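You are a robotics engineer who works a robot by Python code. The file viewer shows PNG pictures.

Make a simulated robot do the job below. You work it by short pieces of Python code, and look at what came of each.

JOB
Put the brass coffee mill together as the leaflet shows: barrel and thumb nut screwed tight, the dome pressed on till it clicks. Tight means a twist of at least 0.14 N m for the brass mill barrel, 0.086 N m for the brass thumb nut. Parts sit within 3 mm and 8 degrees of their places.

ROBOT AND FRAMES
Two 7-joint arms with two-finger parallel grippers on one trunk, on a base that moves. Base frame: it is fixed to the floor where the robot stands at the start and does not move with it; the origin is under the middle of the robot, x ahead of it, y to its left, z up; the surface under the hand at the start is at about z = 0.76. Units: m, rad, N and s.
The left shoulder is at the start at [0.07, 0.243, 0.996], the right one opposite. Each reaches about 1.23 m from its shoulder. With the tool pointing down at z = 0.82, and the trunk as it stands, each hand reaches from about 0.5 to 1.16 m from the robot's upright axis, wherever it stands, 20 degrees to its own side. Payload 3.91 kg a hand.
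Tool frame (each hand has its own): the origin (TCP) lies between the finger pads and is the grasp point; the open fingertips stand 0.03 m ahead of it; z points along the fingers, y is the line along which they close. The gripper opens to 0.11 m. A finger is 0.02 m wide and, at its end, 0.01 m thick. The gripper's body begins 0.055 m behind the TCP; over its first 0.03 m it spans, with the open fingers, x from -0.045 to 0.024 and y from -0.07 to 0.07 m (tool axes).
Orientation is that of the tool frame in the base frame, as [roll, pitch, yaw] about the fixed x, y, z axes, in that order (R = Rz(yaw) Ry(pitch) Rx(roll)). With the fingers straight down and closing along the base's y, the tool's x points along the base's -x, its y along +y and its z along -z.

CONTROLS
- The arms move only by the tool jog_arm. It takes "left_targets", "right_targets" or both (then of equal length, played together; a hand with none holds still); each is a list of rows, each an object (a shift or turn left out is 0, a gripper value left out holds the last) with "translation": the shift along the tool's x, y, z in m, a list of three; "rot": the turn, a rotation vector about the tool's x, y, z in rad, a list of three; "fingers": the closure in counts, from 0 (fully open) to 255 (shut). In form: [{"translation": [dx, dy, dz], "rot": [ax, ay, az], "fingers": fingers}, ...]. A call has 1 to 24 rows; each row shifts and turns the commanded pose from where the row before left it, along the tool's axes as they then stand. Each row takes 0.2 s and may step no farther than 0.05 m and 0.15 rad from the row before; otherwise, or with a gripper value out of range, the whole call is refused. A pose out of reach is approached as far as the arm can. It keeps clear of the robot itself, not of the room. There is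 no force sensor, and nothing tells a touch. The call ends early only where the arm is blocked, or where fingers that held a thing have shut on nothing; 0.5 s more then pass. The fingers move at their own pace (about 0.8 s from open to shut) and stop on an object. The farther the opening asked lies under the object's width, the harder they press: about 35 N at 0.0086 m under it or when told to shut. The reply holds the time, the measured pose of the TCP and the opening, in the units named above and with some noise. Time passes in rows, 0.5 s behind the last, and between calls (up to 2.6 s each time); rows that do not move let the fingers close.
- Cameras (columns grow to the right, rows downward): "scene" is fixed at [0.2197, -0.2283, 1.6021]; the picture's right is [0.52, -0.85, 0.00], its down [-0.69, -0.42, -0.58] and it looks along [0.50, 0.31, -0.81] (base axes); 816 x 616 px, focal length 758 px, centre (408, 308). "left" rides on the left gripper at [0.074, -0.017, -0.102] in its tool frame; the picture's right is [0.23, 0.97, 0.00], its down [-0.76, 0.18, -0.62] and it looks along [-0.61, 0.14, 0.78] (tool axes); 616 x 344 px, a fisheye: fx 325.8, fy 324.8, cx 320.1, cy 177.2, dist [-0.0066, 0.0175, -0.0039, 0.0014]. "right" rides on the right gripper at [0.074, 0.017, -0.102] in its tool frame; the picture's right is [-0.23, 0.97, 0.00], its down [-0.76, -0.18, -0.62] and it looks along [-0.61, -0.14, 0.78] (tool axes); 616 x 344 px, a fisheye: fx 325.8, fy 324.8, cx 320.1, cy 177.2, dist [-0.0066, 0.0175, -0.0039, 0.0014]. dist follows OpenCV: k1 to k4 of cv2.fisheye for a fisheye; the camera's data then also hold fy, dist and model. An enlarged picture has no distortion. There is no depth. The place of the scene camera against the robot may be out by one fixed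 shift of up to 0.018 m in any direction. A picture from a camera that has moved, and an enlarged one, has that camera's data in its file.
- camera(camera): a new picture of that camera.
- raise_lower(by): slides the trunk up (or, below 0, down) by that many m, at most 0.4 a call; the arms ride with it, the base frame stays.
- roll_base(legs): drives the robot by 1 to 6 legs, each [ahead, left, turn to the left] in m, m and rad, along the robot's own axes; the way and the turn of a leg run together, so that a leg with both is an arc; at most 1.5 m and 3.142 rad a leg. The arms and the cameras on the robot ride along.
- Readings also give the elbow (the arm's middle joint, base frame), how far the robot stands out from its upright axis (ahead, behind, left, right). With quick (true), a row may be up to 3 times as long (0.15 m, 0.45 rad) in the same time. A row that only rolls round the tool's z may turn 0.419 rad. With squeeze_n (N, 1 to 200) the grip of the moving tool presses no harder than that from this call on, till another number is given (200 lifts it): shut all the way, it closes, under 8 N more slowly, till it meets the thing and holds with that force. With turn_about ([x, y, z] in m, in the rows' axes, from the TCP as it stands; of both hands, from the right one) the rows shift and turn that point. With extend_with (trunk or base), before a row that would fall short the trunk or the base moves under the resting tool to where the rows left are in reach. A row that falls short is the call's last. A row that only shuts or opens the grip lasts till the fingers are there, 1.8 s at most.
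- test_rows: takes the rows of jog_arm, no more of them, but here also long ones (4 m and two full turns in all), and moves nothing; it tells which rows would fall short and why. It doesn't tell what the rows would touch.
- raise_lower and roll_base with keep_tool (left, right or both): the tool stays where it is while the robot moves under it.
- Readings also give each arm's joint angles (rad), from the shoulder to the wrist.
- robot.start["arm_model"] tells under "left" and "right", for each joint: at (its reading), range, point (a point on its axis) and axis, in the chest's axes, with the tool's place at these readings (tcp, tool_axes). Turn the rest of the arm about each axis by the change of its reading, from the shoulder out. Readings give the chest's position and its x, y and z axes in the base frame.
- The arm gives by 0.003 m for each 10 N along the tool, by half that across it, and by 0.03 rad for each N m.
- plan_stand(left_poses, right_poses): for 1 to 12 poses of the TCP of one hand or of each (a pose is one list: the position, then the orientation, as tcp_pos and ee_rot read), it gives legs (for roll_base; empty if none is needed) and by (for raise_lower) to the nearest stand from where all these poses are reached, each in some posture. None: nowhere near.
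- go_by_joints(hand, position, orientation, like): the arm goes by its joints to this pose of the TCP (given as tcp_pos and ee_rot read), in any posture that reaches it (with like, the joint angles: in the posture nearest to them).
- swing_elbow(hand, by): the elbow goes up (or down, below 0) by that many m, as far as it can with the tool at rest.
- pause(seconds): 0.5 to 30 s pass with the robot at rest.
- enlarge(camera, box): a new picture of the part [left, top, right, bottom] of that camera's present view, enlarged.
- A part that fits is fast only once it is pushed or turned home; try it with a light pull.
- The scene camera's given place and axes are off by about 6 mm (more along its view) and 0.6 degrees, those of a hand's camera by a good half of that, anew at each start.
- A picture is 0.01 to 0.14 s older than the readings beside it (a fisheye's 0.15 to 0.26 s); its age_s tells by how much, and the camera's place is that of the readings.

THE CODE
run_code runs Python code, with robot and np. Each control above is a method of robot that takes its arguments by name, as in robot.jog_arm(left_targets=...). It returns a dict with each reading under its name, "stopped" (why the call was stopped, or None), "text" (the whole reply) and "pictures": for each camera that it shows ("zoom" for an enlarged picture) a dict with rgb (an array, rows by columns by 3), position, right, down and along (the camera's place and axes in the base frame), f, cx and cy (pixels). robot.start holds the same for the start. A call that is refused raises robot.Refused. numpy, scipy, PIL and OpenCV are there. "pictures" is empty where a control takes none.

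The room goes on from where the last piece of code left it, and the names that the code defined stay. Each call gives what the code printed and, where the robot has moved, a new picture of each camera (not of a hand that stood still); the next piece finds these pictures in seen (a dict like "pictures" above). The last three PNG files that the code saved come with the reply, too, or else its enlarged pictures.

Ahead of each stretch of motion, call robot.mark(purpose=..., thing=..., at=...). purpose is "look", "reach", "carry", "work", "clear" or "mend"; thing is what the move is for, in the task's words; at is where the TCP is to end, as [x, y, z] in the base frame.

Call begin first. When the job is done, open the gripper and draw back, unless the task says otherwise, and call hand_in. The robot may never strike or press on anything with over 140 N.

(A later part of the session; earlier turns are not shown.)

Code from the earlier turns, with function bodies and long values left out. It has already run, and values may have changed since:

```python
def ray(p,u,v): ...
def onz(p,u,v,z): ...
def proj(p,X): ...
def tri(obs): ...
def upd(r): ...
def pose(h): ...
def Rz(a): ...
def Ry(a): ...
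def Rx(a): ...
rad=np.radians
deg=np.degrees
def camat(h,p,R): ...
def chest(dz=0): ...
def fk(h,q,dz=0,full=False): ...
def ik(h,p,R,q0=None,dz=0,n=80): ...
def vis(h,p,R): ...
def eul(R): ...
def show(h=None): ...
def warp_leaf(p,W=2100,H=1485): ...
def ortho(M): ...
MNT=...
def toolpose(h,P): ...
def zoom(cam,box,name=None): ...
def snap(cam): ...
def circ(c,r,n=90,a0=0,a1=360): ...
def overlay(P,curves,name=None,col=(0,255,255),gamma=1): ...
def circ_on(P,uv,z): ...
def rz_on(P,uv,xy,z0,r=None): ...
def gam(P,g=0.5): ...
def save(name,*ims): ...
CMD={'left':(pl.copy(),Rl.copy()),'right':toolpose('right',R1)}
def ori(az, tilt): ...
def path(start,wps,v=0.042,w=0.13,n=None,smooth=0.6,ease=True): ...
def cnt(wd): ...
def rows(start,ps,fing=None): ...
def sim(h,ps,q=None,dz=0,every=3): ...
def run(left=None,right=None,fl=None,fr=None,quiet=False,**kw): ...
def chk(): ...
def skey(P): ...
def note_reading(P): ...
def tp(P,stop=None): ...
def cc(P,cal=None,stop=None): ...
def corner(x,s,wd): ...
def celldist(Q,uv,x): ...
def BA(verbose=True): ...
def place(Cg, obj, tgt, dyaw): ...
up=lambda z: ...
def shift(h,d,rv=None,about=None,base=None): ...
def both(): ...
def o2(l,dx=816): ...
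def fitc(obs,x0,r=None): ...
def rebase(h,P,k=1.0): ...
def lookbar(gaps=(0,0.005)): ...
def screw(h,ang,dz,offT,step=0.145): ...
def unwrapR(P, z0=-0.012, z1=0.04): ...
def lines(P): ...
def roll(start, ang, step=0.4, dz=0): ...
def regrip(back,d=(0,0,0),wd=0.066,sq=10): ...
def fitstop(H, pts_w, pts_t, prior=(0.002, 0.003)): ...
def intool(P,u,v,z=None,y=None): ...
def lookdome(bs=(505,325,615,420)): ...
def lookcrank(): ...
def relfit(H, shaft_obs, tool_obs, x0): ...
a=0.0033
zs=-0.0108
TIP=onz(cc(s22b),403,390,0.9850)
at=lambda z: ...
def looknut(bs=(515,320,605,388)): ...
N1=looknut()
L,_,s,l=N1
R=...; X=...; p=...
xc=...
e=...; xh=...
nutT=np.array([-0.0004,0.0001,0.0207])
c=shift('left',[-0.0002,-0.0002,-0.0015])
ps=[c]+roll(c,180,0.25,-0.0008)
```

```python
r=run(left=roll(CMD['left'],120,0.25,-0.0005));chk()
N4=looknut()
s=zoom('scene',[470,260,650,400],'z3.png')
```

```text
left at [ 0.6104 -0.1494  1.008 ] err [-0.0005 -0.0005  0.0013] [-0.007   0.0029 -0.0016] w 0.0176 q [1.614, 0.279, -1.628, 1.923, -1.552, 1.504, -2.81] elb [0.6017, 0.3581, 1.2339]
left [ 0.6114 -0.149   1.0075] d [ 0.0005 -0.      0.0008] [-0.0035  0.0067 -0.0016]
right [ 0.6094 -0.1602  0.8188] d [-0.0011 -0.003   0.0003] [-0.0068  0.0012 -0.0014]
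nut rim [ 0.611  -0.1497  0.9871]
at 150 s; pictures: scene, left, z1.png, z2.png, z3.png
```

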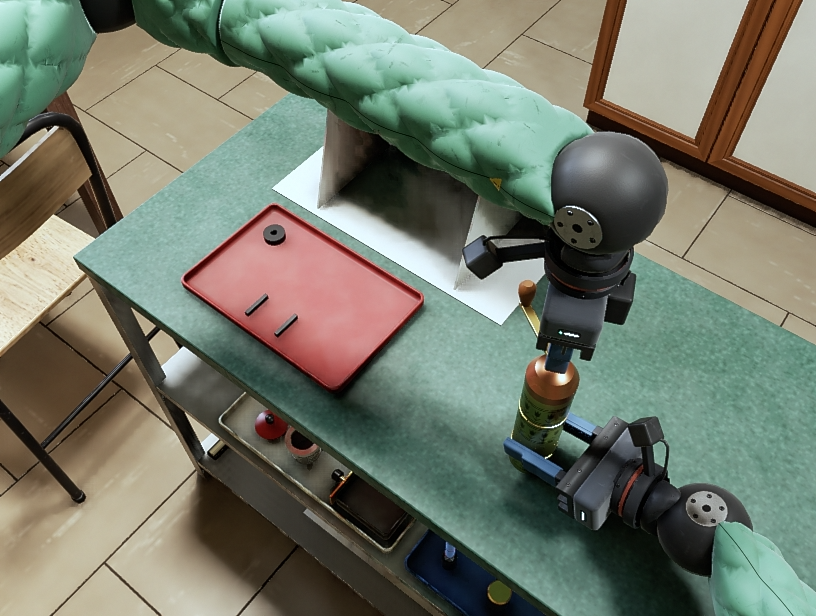

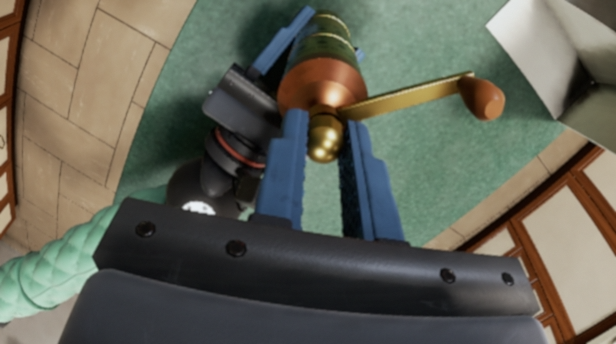

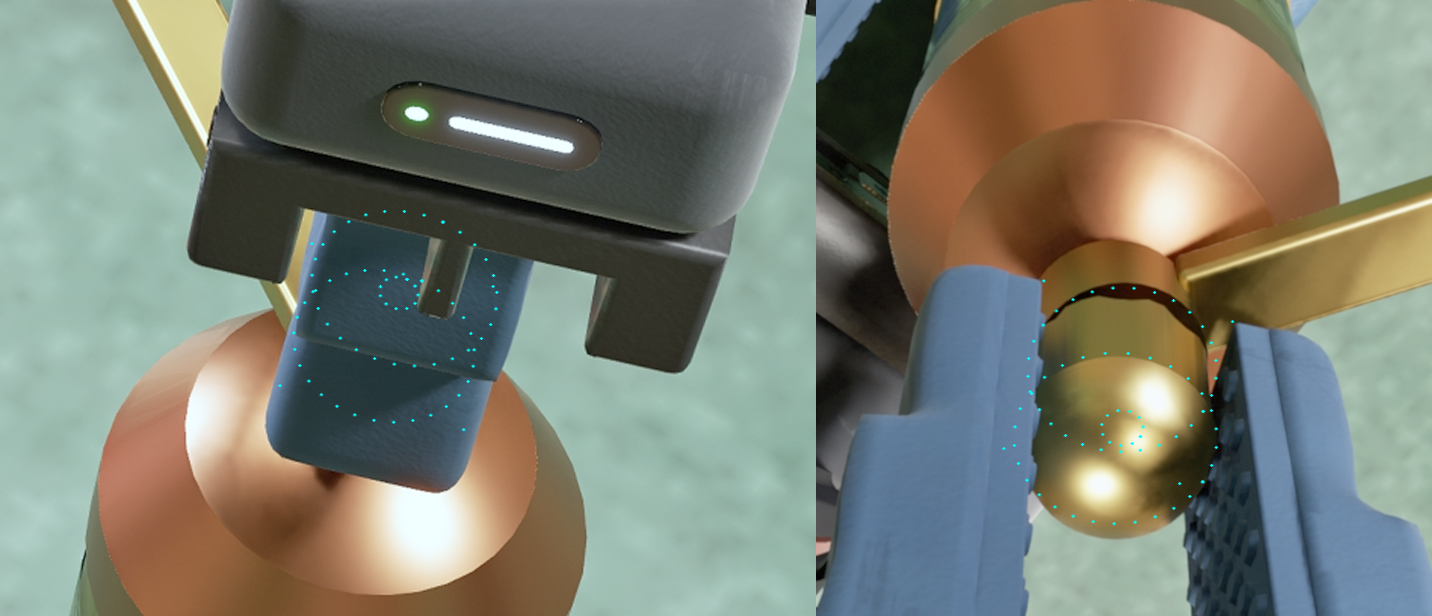

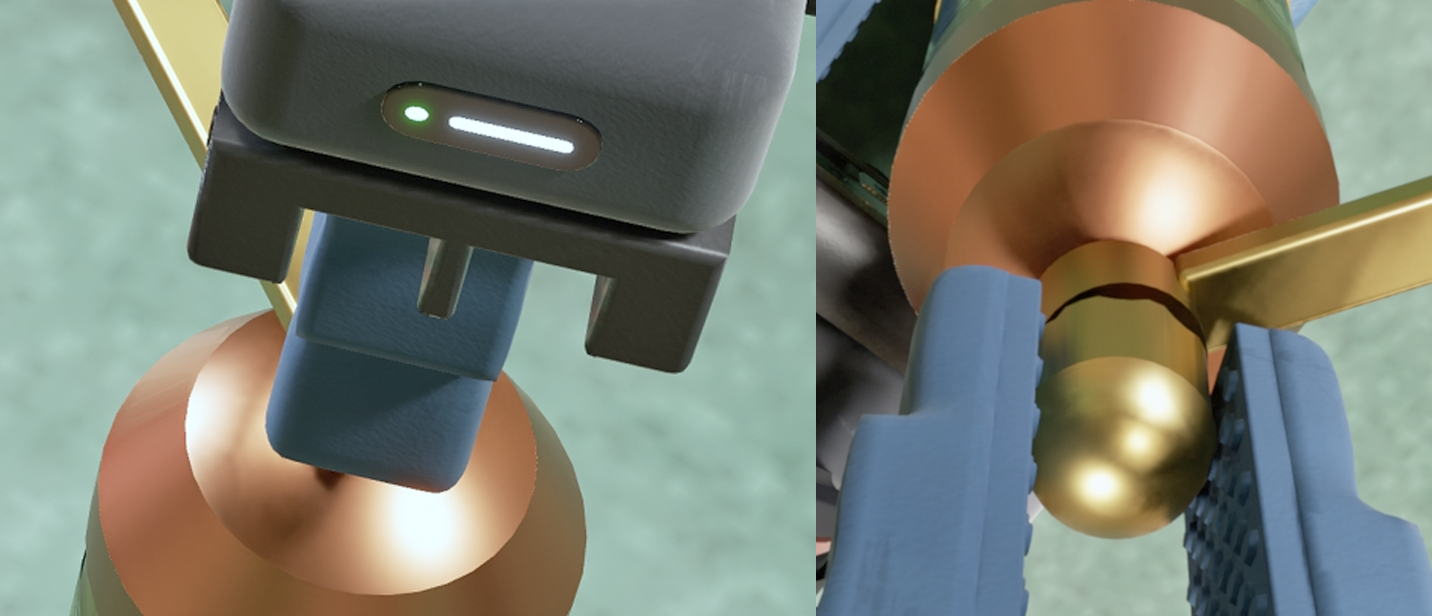

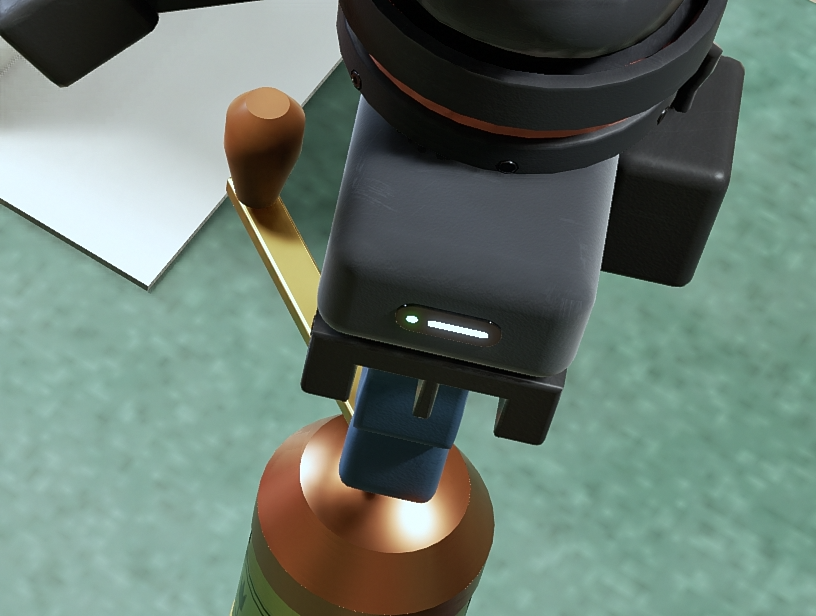

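```python
regrip(300,(0,0,0.0003),wd=0.030,sq=20);chk()
N5=looknut()
r=run(left=roll(CMD['left'],180,0.3,-0.0007));chk()
N6=looknut()
save('z1.png',gam(N5[2],0.7),gam(N5[3],0.7))
```

```text
left at [ 0.6118 -0.15    1.0081] err [ 0.0009 -0.0011  0.0011] [-0.001   0.0018  0.0046] w 0.0177 q [1.665, 0.274, -1.679, 1.923, -1.52, 1.457, 2.433] elb [0.5979, 0.3504, 1.2584]
left [ 0.6109 -0.1486  1.0079] d [0.     0.0003 0.0009] [-0.0029  0.0015  0.0045]
right [ 0.6093 -0.1603  0.8187] d [-0.0012 -0.0031  0.0003] [-0.0047  0.0005 -0.0007]
nut rim [ 0.6111 -0.1497  0.9873]
left at [ 0.6116 -0.1501  1.0077] err [ 0.0007 -0.0012  0.0014] [-0.0047  0.0024  0.0032] w 0.0177 q [1.62, 0.278, -1.637, 1.923, -1.552, 1.497, -0.71] elb [0.5999, 0.3547, 1.2337]
left [ 0.6112 -0.1492  1.0065] d [ 0.0003 -0.0002  0.0002] [-0.0056  0.0045  0.0012]
right [ 0.6095 -0.16    0.8188] d [-0.0011 -0.0029  0.0004] [-0.0054  0.0024 -0.0012]
nut rim [ 0.6115 -0.1494  0.9864]
at 158 s; pictures: scene, left, z2.png, z1.png
```

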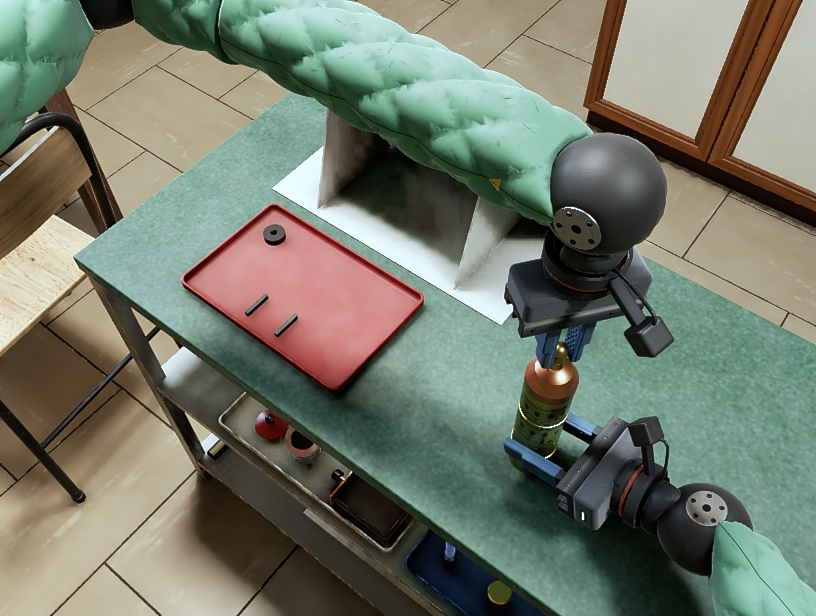

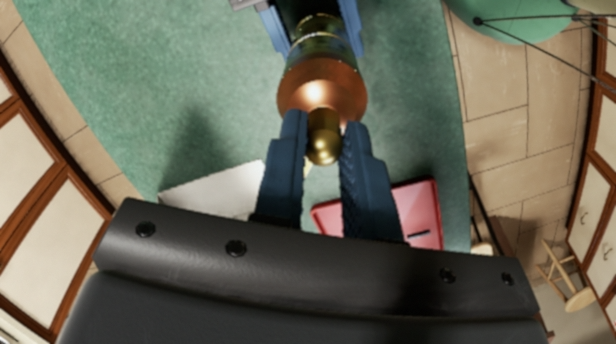

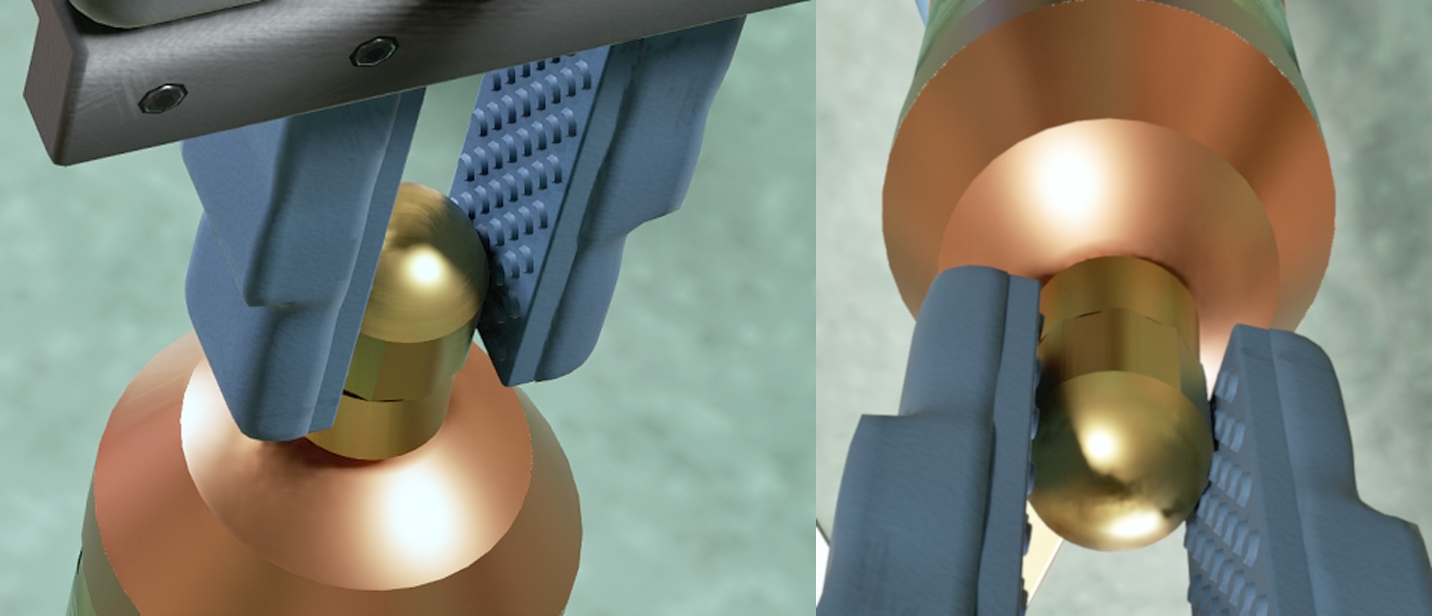

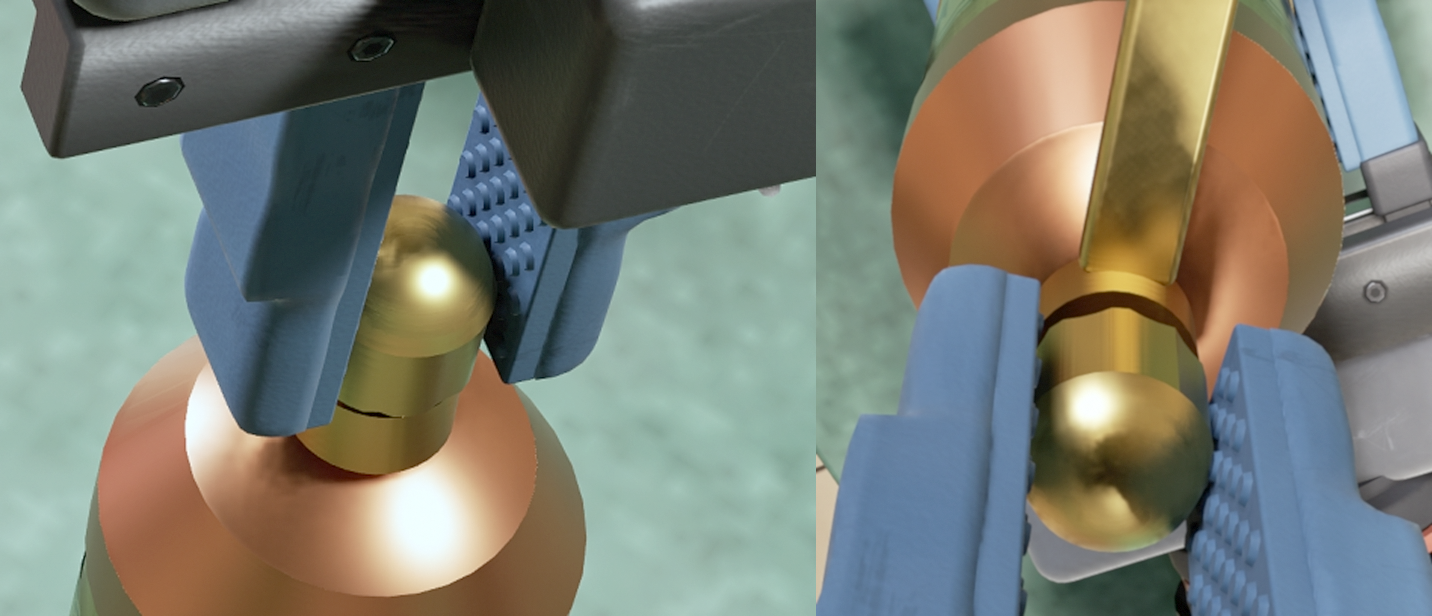

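```python
nutT=np.array([-0.0009,0,0.0205])
r=run(left=screw('left',-120,-0.0003,nutT*0.5));chk()
N7=looknut()
s=zoom('scene',[500,260,700,420],'z3.png')
```

```text
left at [ 0.6117 -0.1478  1.0078] err [0.0006 0.0004 0.0018] [-0.0006 -0.0018  0.0004] w 0.0176 q [1.623, 0.279, -1.628, 1.925, -1.548, 1.511, -2.806] elb [0.5991, 0.3534, 1.2334]
left [ 0.6124 -0.1484  1.0074] d [ 0.0013 -0.0003  0.0014] [ 0.0034 -0.0006 -0.0004]
right [ 0.6094 -0.1601  0.8188] d [-0.0012 -0.003   0.0004] [-0.0065  0.0015 -0.0011]
nut rim [ 0.6123 -0.149   0.9871]
at 162 s; pictures: scene, left, z1.png, z2.png, z3.png
```

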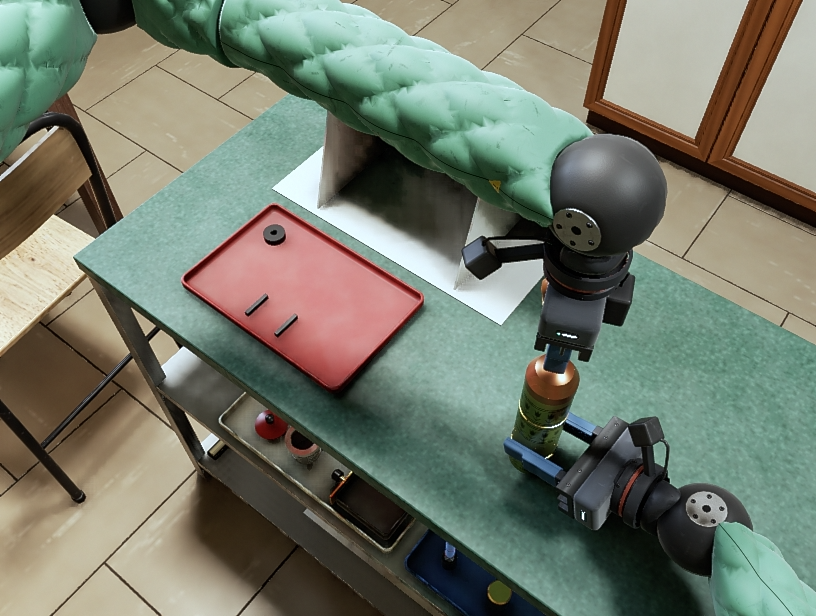

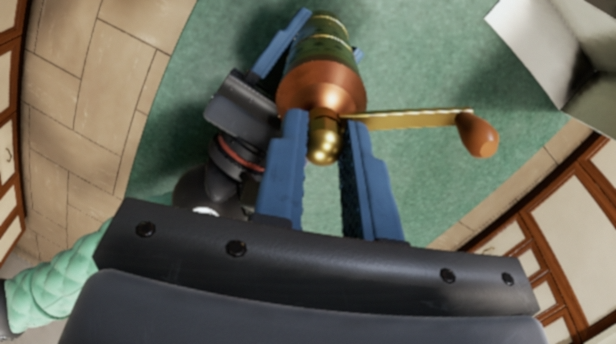

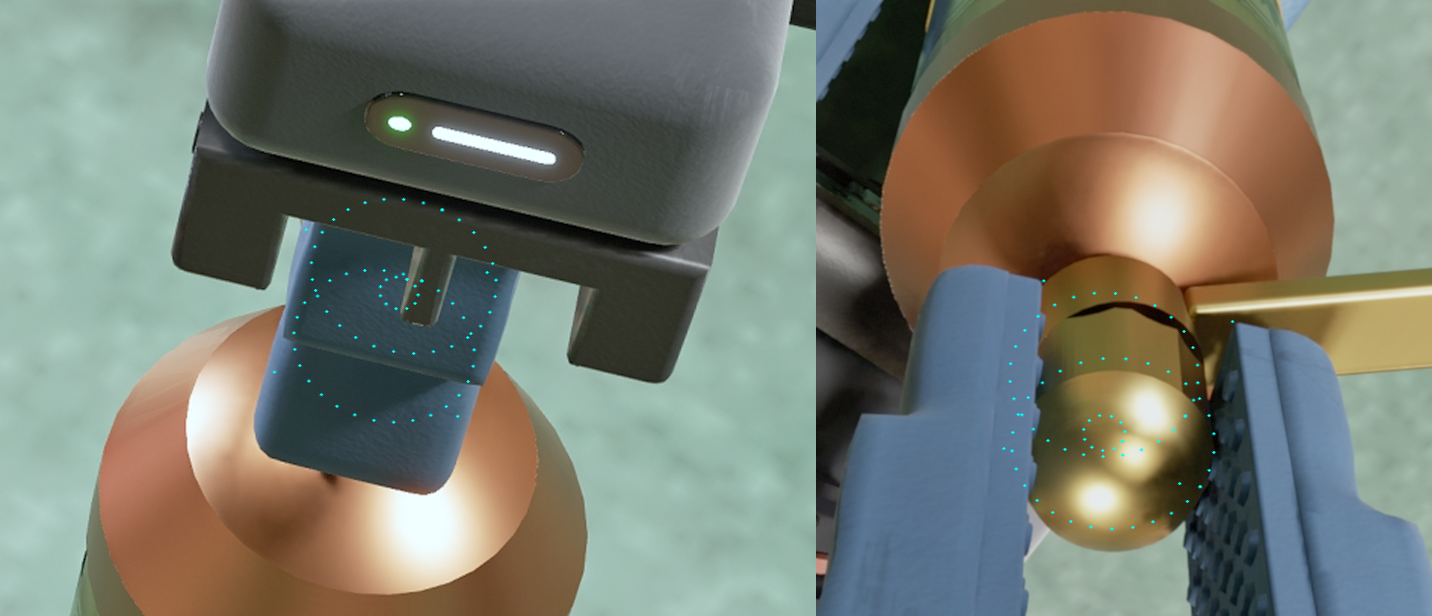

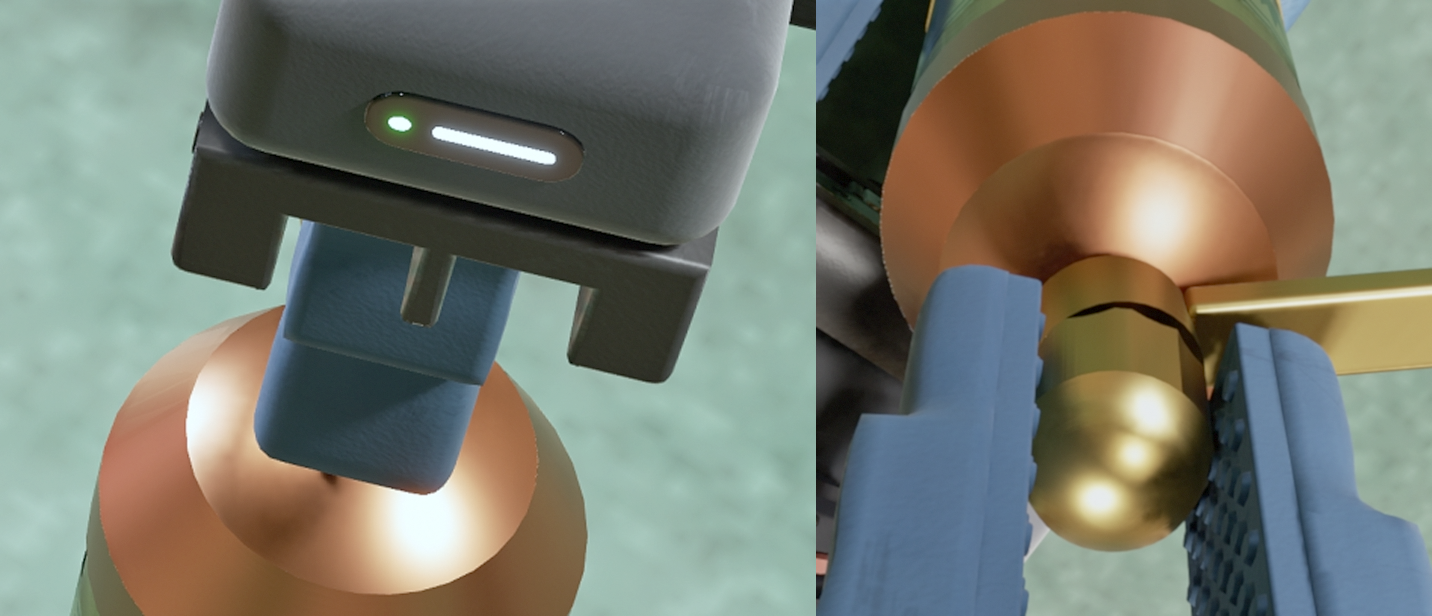

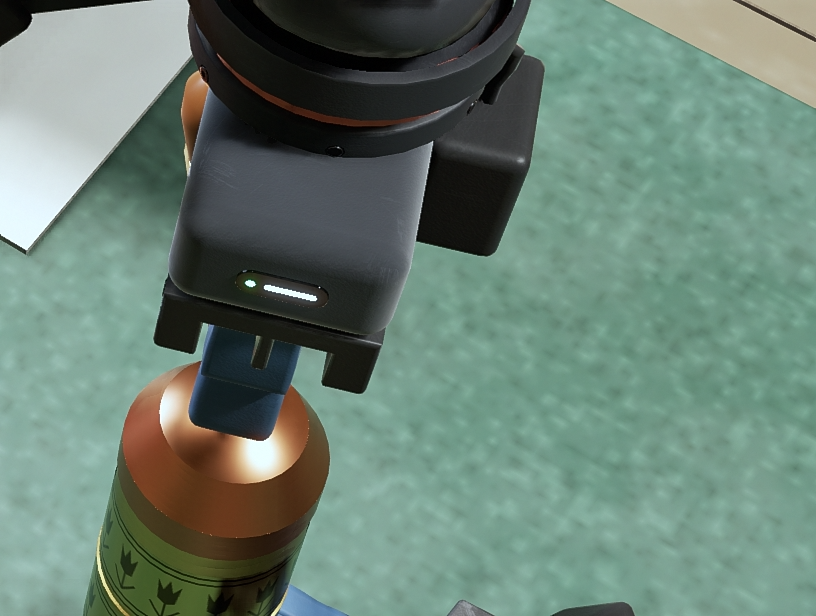

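```python
for N,(u,v) in((N4,(494,105)),(N7,(488,147))):
    k=onz(cc(N[0]),u,v,0.998);print(k,deg(np.arctan2(*(k-TIP)[1::-1])),np.linalg.norm((k-TIP)[:2]))
print(CMD['left'][0])
regrip(300,(-0.0003,-0.0007,0.0005),wd=0.030,sq=20);chk()
N8=looknut()
r=run(left=roll(CMD['left'],180,0.3,-0.0005));chk()
N9=looknut()
save('z1.png',gam(N8[2],0.7),gam(N8[3],0.7))
```

```text
[ 0.6605 -0.09    0.998 ] 50.31908490383717 0.07683537443778286
[ 0.6753 -0.1061  0.998 ] 33.971493316002174 0.0770227531216184
[ 0.6111 -0.1482  1.006 ]
left at [ 0.6101 -0.1492  1.0069] err [-0.0007 -0.0003  0.0004] [-0.0031  0.0039  0.0056] w 0.0183 q [1.682, 0.272, -1.689, 1.923, -1.506, 1.447, 2.431] elb [0.5988, 0.3559, 1.262]
left [ 0.6118 -0.148   1.0066] d [0.001  0.0009 0.0001] [-0.0007  0.0019  0.005 ]
right [ 0.6087 -0.1609  0.8186] d [-0.0018 -0.0037  0.0002] [-0.0037 -0.0012  0.0004]
nut rim [ 0.6103 -0.1493  0.9863]
left at [ 0.61   -0.1491  1.0068] err [-0.0008 -0.0002  0.0008] [ 0.001  -0.0018 -0.0028] w 0.0183 q [1.634, 0.278, -1.639, 1.925, -1.543, 1.497, -0.712] elb [0.6012, 0.3542, 1.2379]
left [ 0.6107 -0.1483  1.0079] d [-0.0001  0.0006  0.0019] [-0.0039 -0.0012 -0.0039]
right [ 0.6087 -0.1608  0.8186] d [-0.0019 -0.0036  0.0002] [-0.0038 -0.0011 -0.0004]
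nut rim [ 0.611  -0.1481  0.9868]
at 170 s; pictures: scene, left, z2.png, z1.png
```

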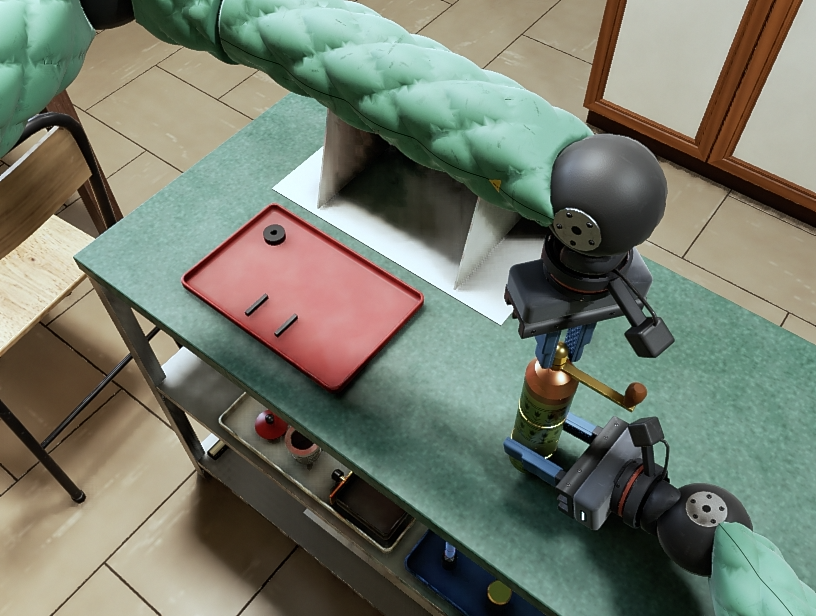

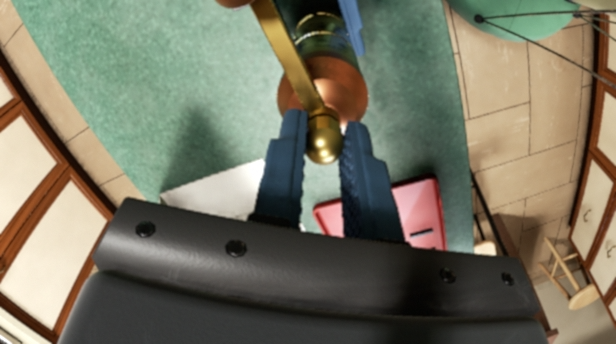

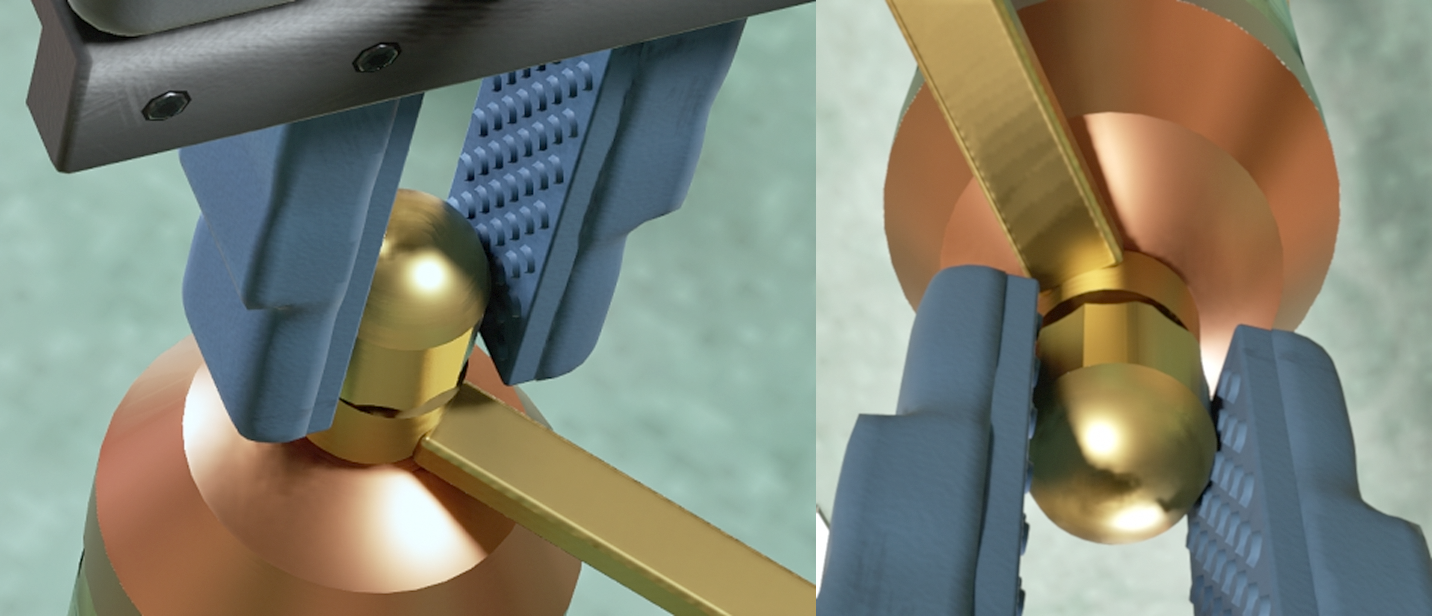

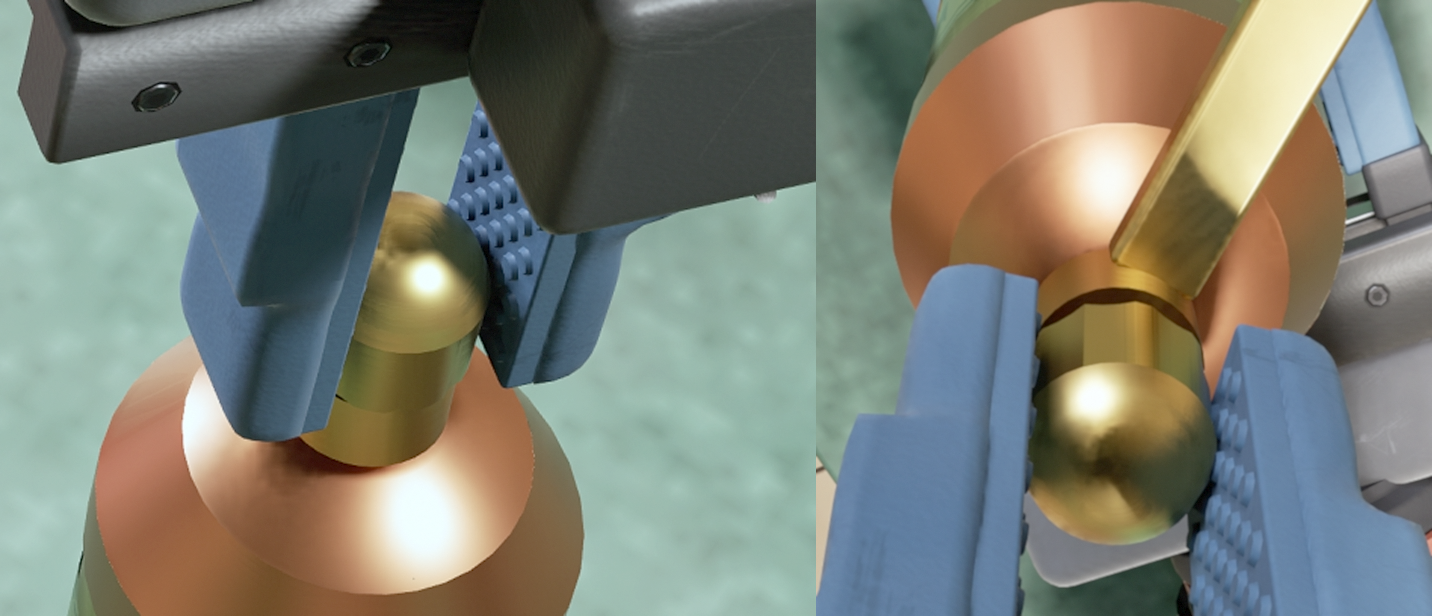

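```python
s30=zoom('scene',[535,330,665,430]);l30=zoom('left',[195,0,345,150])
save('z1.png',s30['rgb'],l30['rgb'])
```

```text
at 170 s; pictures: z1.png
```

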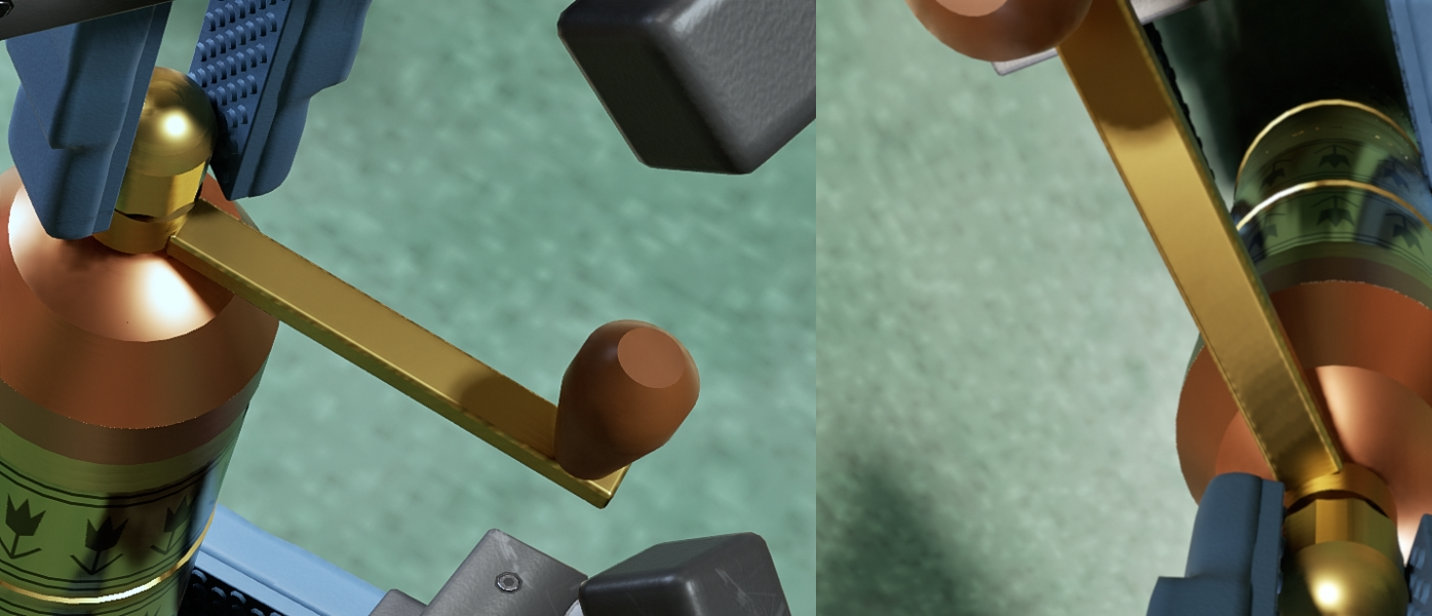

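```python
xk,e=fitc([(s30,[(618,352),(682,362),(646,327),(655,388)]),(l30,o2([(972,17),(937,0),(1008,0)]))],np.array([0.603,-0.228,0.995,0.005]),r=0.0051);print(xk,e,xk-TIP,deg(np.arctan2(*(xk-TIP)[1::-1])))
KN=xk.copy();print('tilt',deg(np.arctan2(KN[2]-0.9750,np.linalg.norm((KN-TIP)[:2]))-np.arctan2(0.0267,0.0776)))
CMD['right']=tp(N9[1]);p,R=CMD['right']
Rh=ori(82,80)
gh=KN-up(0.009)-Rh[:,2]*0.018
pH=path(CMD['right'],[(np.r_[gh[:2]-0.02*Rh[:2,2],p[2]+0.015],R),(gh-0.02*Rh[:,2]-up(0.01),Rh),(gh,Rh)])
print(np.array([p for p,R in pH]));sim('right',pH)
print(robot.test_rows(right_targets=rows(CMD['right'],pH))['text'])
print('right cam',gh+Rh@MNT['right'][0],'left cam',cc(N9[0])['position'])
```

```text
[ 0.5962 -0.228   1.0119] [-1.5  0.2 -0.4  0.3  0.7 -0.5  0.9] [-0.0153 -0.0788  0.0269] -100.97644183105986
tilt 5.7243772842021485
[[ 0.6069 -0.1721  0.8199]
 [ 0.6025 -0.1976  0.8236]
 [ 0.5966 -0.232   0.8297]
 [ 0.5924 -0.2569  0.8441]
 [ 0.5911 -0.2644  0.8737]
 [ 0.591  -0.265   0.9095]
 [ 0.591  -0.2649  0.9457]
 [ 0.5914 -0.2617  0.9797]
 [ 0.5928 -0.252   0.9988]
 [ 0.5937 -0.2455  1.0061]]
0 [ 0.6069 -0.1721  0.8199] [ 0.63  1.09 -1.15  2.02  2.45 -0.49  1.59] 0.0 [ 0.2475 -0.7118  0.9896]
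3 [ 0.5924 -0.2569  0.8441] [ 0.54  1.23 -1.03  2.03  2.61 -0.61  1.46] 0.0 [ 0.194  -0.7469  1.0352]
6 [ 0.591  -0.2649  0.9457] [ 0.61  1.31 -0.97  2.11  2.67 -0.65  1.56] 0.0 [ 0.1843 -0.7621  1.0794]
9 [ 0.5937 -0.2455  1.0061] [ 0.7   1.31 -0.95  2.16  2.65 -0.64  1.68] 0.0001 [ 0.1954 -0.7619  1.089 ]
every row is in reach
right cam [ 0.5984 -0.3346  1.0967] left cam [ 0.5685 -0.218   1.1124]
at 170 s; pictures: scene
```

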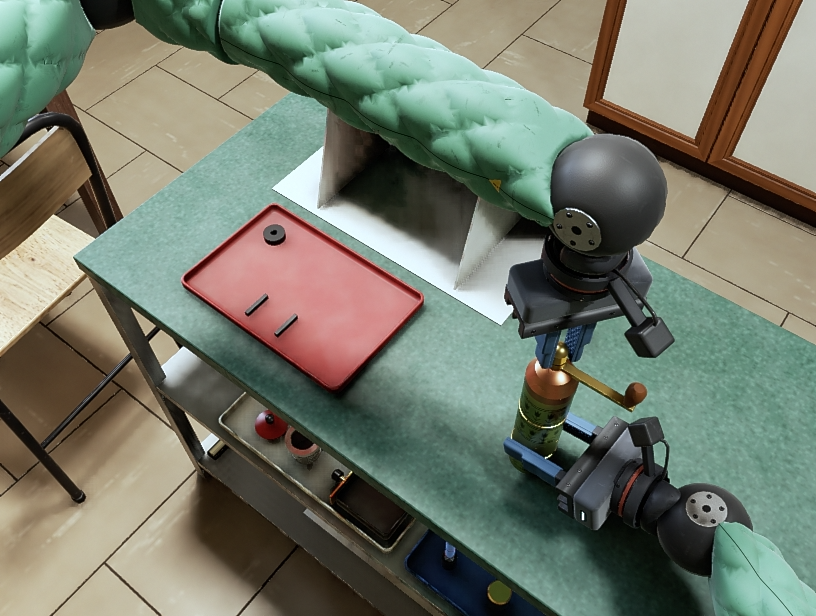

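```python
x0,e=tri([(cc(s30),650,357),(cc(l30),972-816,-26)]);print(x0,e)
xk,e=fitc([(s30,[(618,352),(682,362),(646,327),(655,388)]),(l30,o2([(972,17),(937,0),(1008,0)]))],np.r_[x0,0.0046]);print(xk,e,xk[:3]-TIP,deg(np.arctan2(*(xk[:3]-TIP)[1::-1])))
KN=xk[:3].copy();print('tilt',deg(np.arctan2(KN[2]-0.9750,np.linalg.norm((KN-TIP)[:2]))-np.arctan2(0.0267,0.0776)))
for z in(0.995,1.0,1.005):
    k=onz(cc(s30),650,357,z);print(k,deg(np.arctan2(*(k-TIP)[1::-1])),proj(cc(l30),k))
for z0,z1 in((0.970,0.970),(0.969,0.963)):
    a1=onz(cc(s30),176,240,z0);a2=onz(cc(s30),610,498,z1);print(a1,a2,deg(np.arctan2(*(a2-a1)[1::-1])))
    a1=onz(cc(l30),1338-816,470,z0);a2=onz(cc(l30),1128-816,0,z1);print(a1,a2,deg(np.arctan2(*(a2-a1)[1::-1])))
```

```text
[ 0.5978 -0.227   1.0089] [0.0018199842607132984, 0.001819984260713291]
[ 0.5961 -0.228   1.0121  0.0052] [-1.5  0.1 -0.4  0.3  0.6 -0.5  0.9] [-0.0154 -0.0788  0.0271] -101.04207628159448
tilt 5.8037166084123735
[ 0.6076 -0.2287  0.995 ] -92.80120265010396 [[84.7259 -9.6555]]
[ 0.6042 -0.2287  1.    ] -95.19257502004702 [[ 94.6092 -27.8217]]
[ 0.6009 -0.2287  1.005 ] -97.5634005669213 [[105.6125 -48.0465]]
[ 0.6058 -0.1579  0.97  ] [ 0.5983 -0.2323  0.97  ] -95.80135090112378
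[ 0.6051 -0.1571  0.97  ] [ 0.5954 -0.2172  0.97  ] -99.23878192615372
[ 0.6065 -0.1577  0.969 ] [ 0.6026 -0.2323  0.963 ] -92.93313402466381
[ 0.6054 -0.1567  0.969 ] [ 0.5967 -0.2171  0.963 ] -98.19578405538392
at 170 s; pictures: none, as the robot has not moved
```

```python
def crankpts(az,tilt,roll_=0,c=None):
    c=np.r_[TIP[:2],0.9748] if c is None else c;M=Rz(rad(az))@Ry(-rad(tilt))@Rx(rad(roll_))
    xs=np.linspace(0.009,0.0845,16)
    P=np.vstack([np.c_[xs,0*xs+s*0.0048,0*xs-0.005] for s in(1,-1)]+[circ([0.0776,0,0.0267],0.0046,16)])
    return c-up(0.005)+(P+up(0.005))@M.T
Ln,Rn_=both()
s31=zoom('scene',[535,330,665,430]);l31=zoom('left',[195,0,345,150]);print(s30['age_s'],l30['age_s'],s31['age_s'],l31['age_s'],l30['position'],l31['position'],N9[0]['position'])
cv=[crankpts(-92.8,-5)]
save('z1.png',overlay(s31,cv),overlay(l31,cv));save('z2.png',overlay(N9[2],cv),overlay(N9[3],cv))
```

```text
0.128 0.217 0.128 0.217 [ 0.57   -0.2121  1.1101] [ 0.57   -0.2121  1.1101] [ 0.57   -0.2121  1.1101]
at 170 s; pictures: z1.png, z2.png
```

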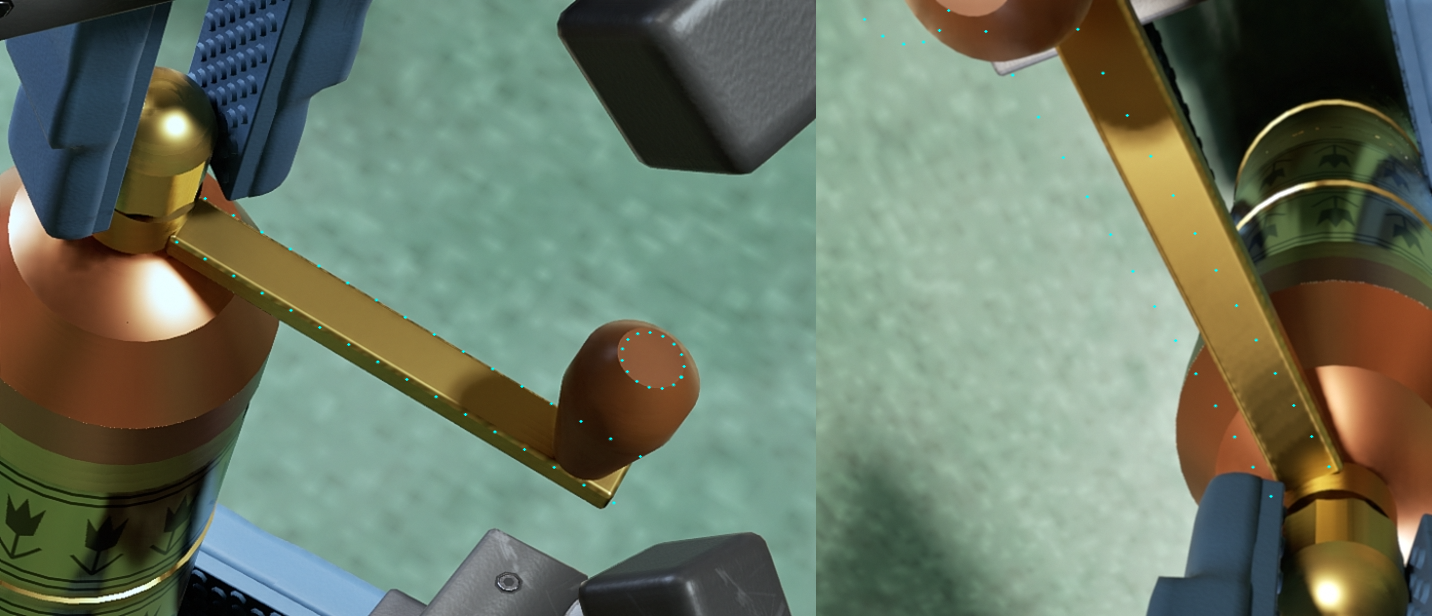

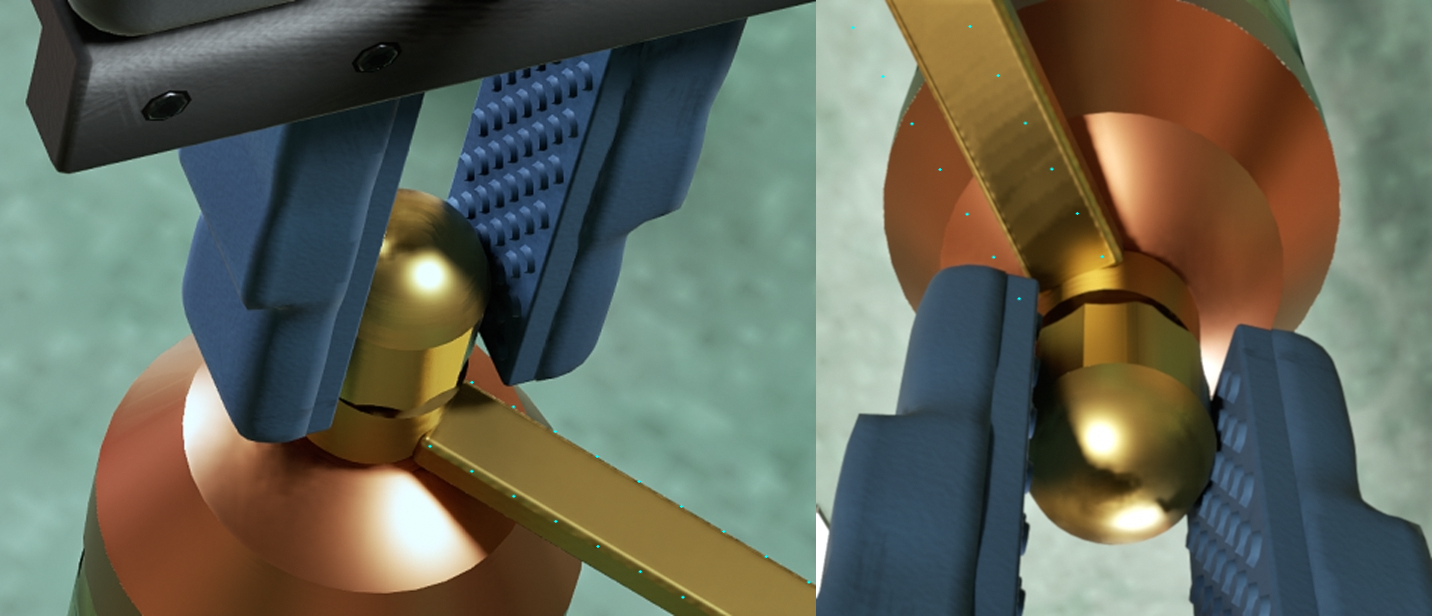

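```python
upd(robot.pause(seconds=0.5));Ln,Rn_=both()
s31=zoom('scene',[535,330,665,430]);l31=zoom('left',[195,0,345,150])
save('z1.png',overlay(s31,cv),overlay(l31,cv));chk()
```

```text
left [ 0.6107 -0.1483  1.0079] d [-0.0001  0.0006  0.0019] [-0.0039 -0.001  -0.0026]
right [ 0.6087 -0.1608  0.8186] d [-0.0002 -0.0003  0.0004] [ 0.0013 -0.0009  0.0007]
at 170 s; pictures: scene, z1.png
```

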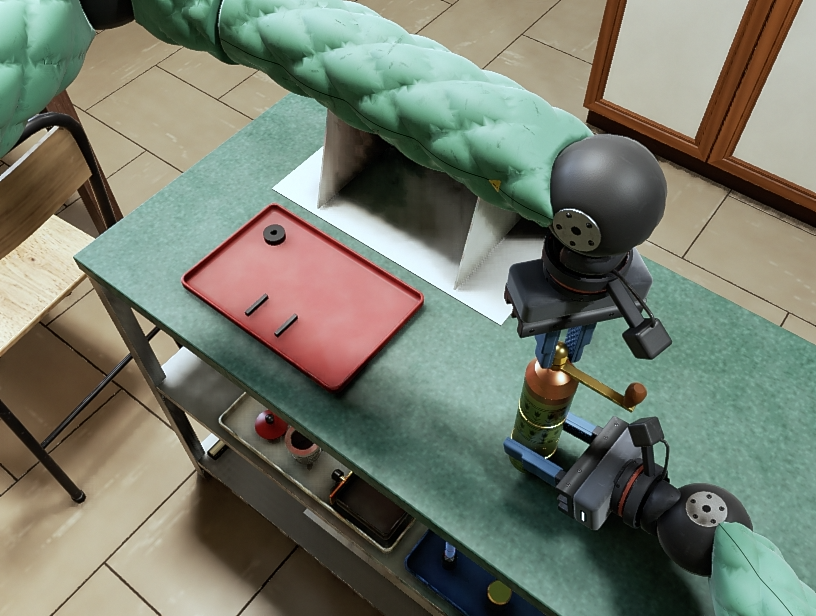

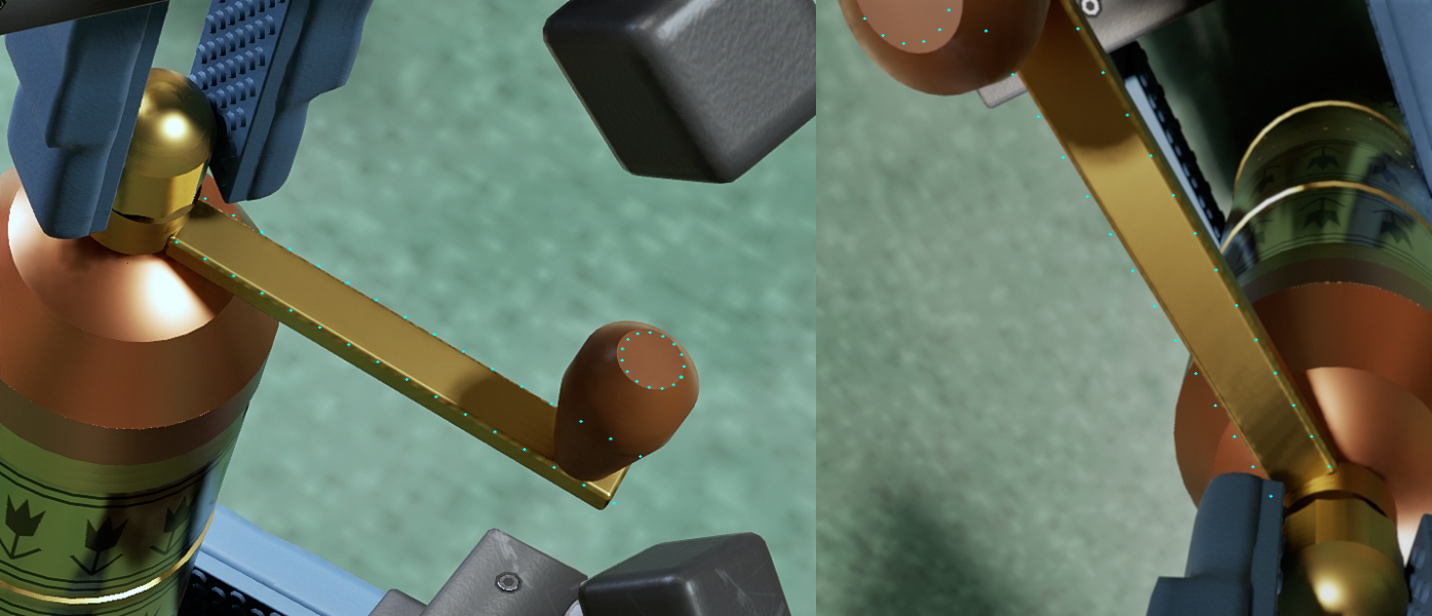

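```python
KN,e=tri([(cc(s31),650,358),(cc(l31),912-816,7)]);print(KN,e)
CMD['right']=tp(Rn_);p,R=CMD['right']
Rh=ori(87,80)
gh=KN-up(0.008)-Rh[:,2]*0.018
pH=[(p,R),(p,R)]+path(CMD['right'],[(p-R[:,2]*0.045,R),(np.r_[gh[:2]-0.02*Rh[:2,2],p[2]+0.03],ori(83,77)),(gh-0.025*Rh[:,2]-up(0.01),Rh),(gh,Rh)])
print(np.array([p for p,R in pH]))
robot.mark(purpose='reach',thing='crank knob',at=gh.tolist())
r=run(right=pH,fr={0:cnt(0.07),8:cnt(0.04)},squeeze_n=200);upd(robot.pause(seconds=0.5));chk()
L32,R32=both();p,R=tp(R32)
s32=zoom('scene',[535,330,665,430]);r32=zoom('right',[230,10,400,180])
cv=[crankpts(-93,-5),np.array([p+R@corner(a,b,0.04) for a in(1,-1) for b in(1,-1)])]
save('z1.png',overlay(s32,cv),overlay(r32,cv));print(R.T@(KN-p))
```

```text
[ 0.6086 -0.228   0.9928] [0.0007048112042158011, 0.0007048112042157651]
[[ 0.609  -0.1604  0.8183]
 [ 0.609  -0.1604  0.8183]
 [ 0.6071 -0.1724  0.8214]
 [ 0.6042 -0.1984  0.8284]
 [ 0.6042 -0.2336  0.8398]
 [ 0.606  -0.2588  0.8592]
 [ 0.6065 -0.2666  0.8922]
 [ 0.6065 -0.2682  0.9297]
 [ 0.6067 -0.2654  0.9643]
 [ 0.6073 -0.2537  0.9819]
 [ 0.6077 -0.2457  0.9879]]
right at [ 0.6069 -0.2432  0.9855] err [-0.0008  0.0025 -0.0024] [ 0.0018  0.001  -0.0019] w 0.04 q [0.705, 1.269, -0.96, 2.108, 2.646, -0.738, 1.646] elb [0.2118, -0.7517, 1.0772]
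left [ 0.6112 -0.15    1.0071] d [ 0.0004 -0.0011  0.0011] [-0.0013  0.0009 -0.0012]
right [ 0.6076 -0.2436  0.9876] d [-0.0001  0.0022 -0.0003] [ 0.0014 -0.001  -0.0029]
[0.0088 0.0005 0.0142]
at 174 s; pictures: scene, right, z1.png
```

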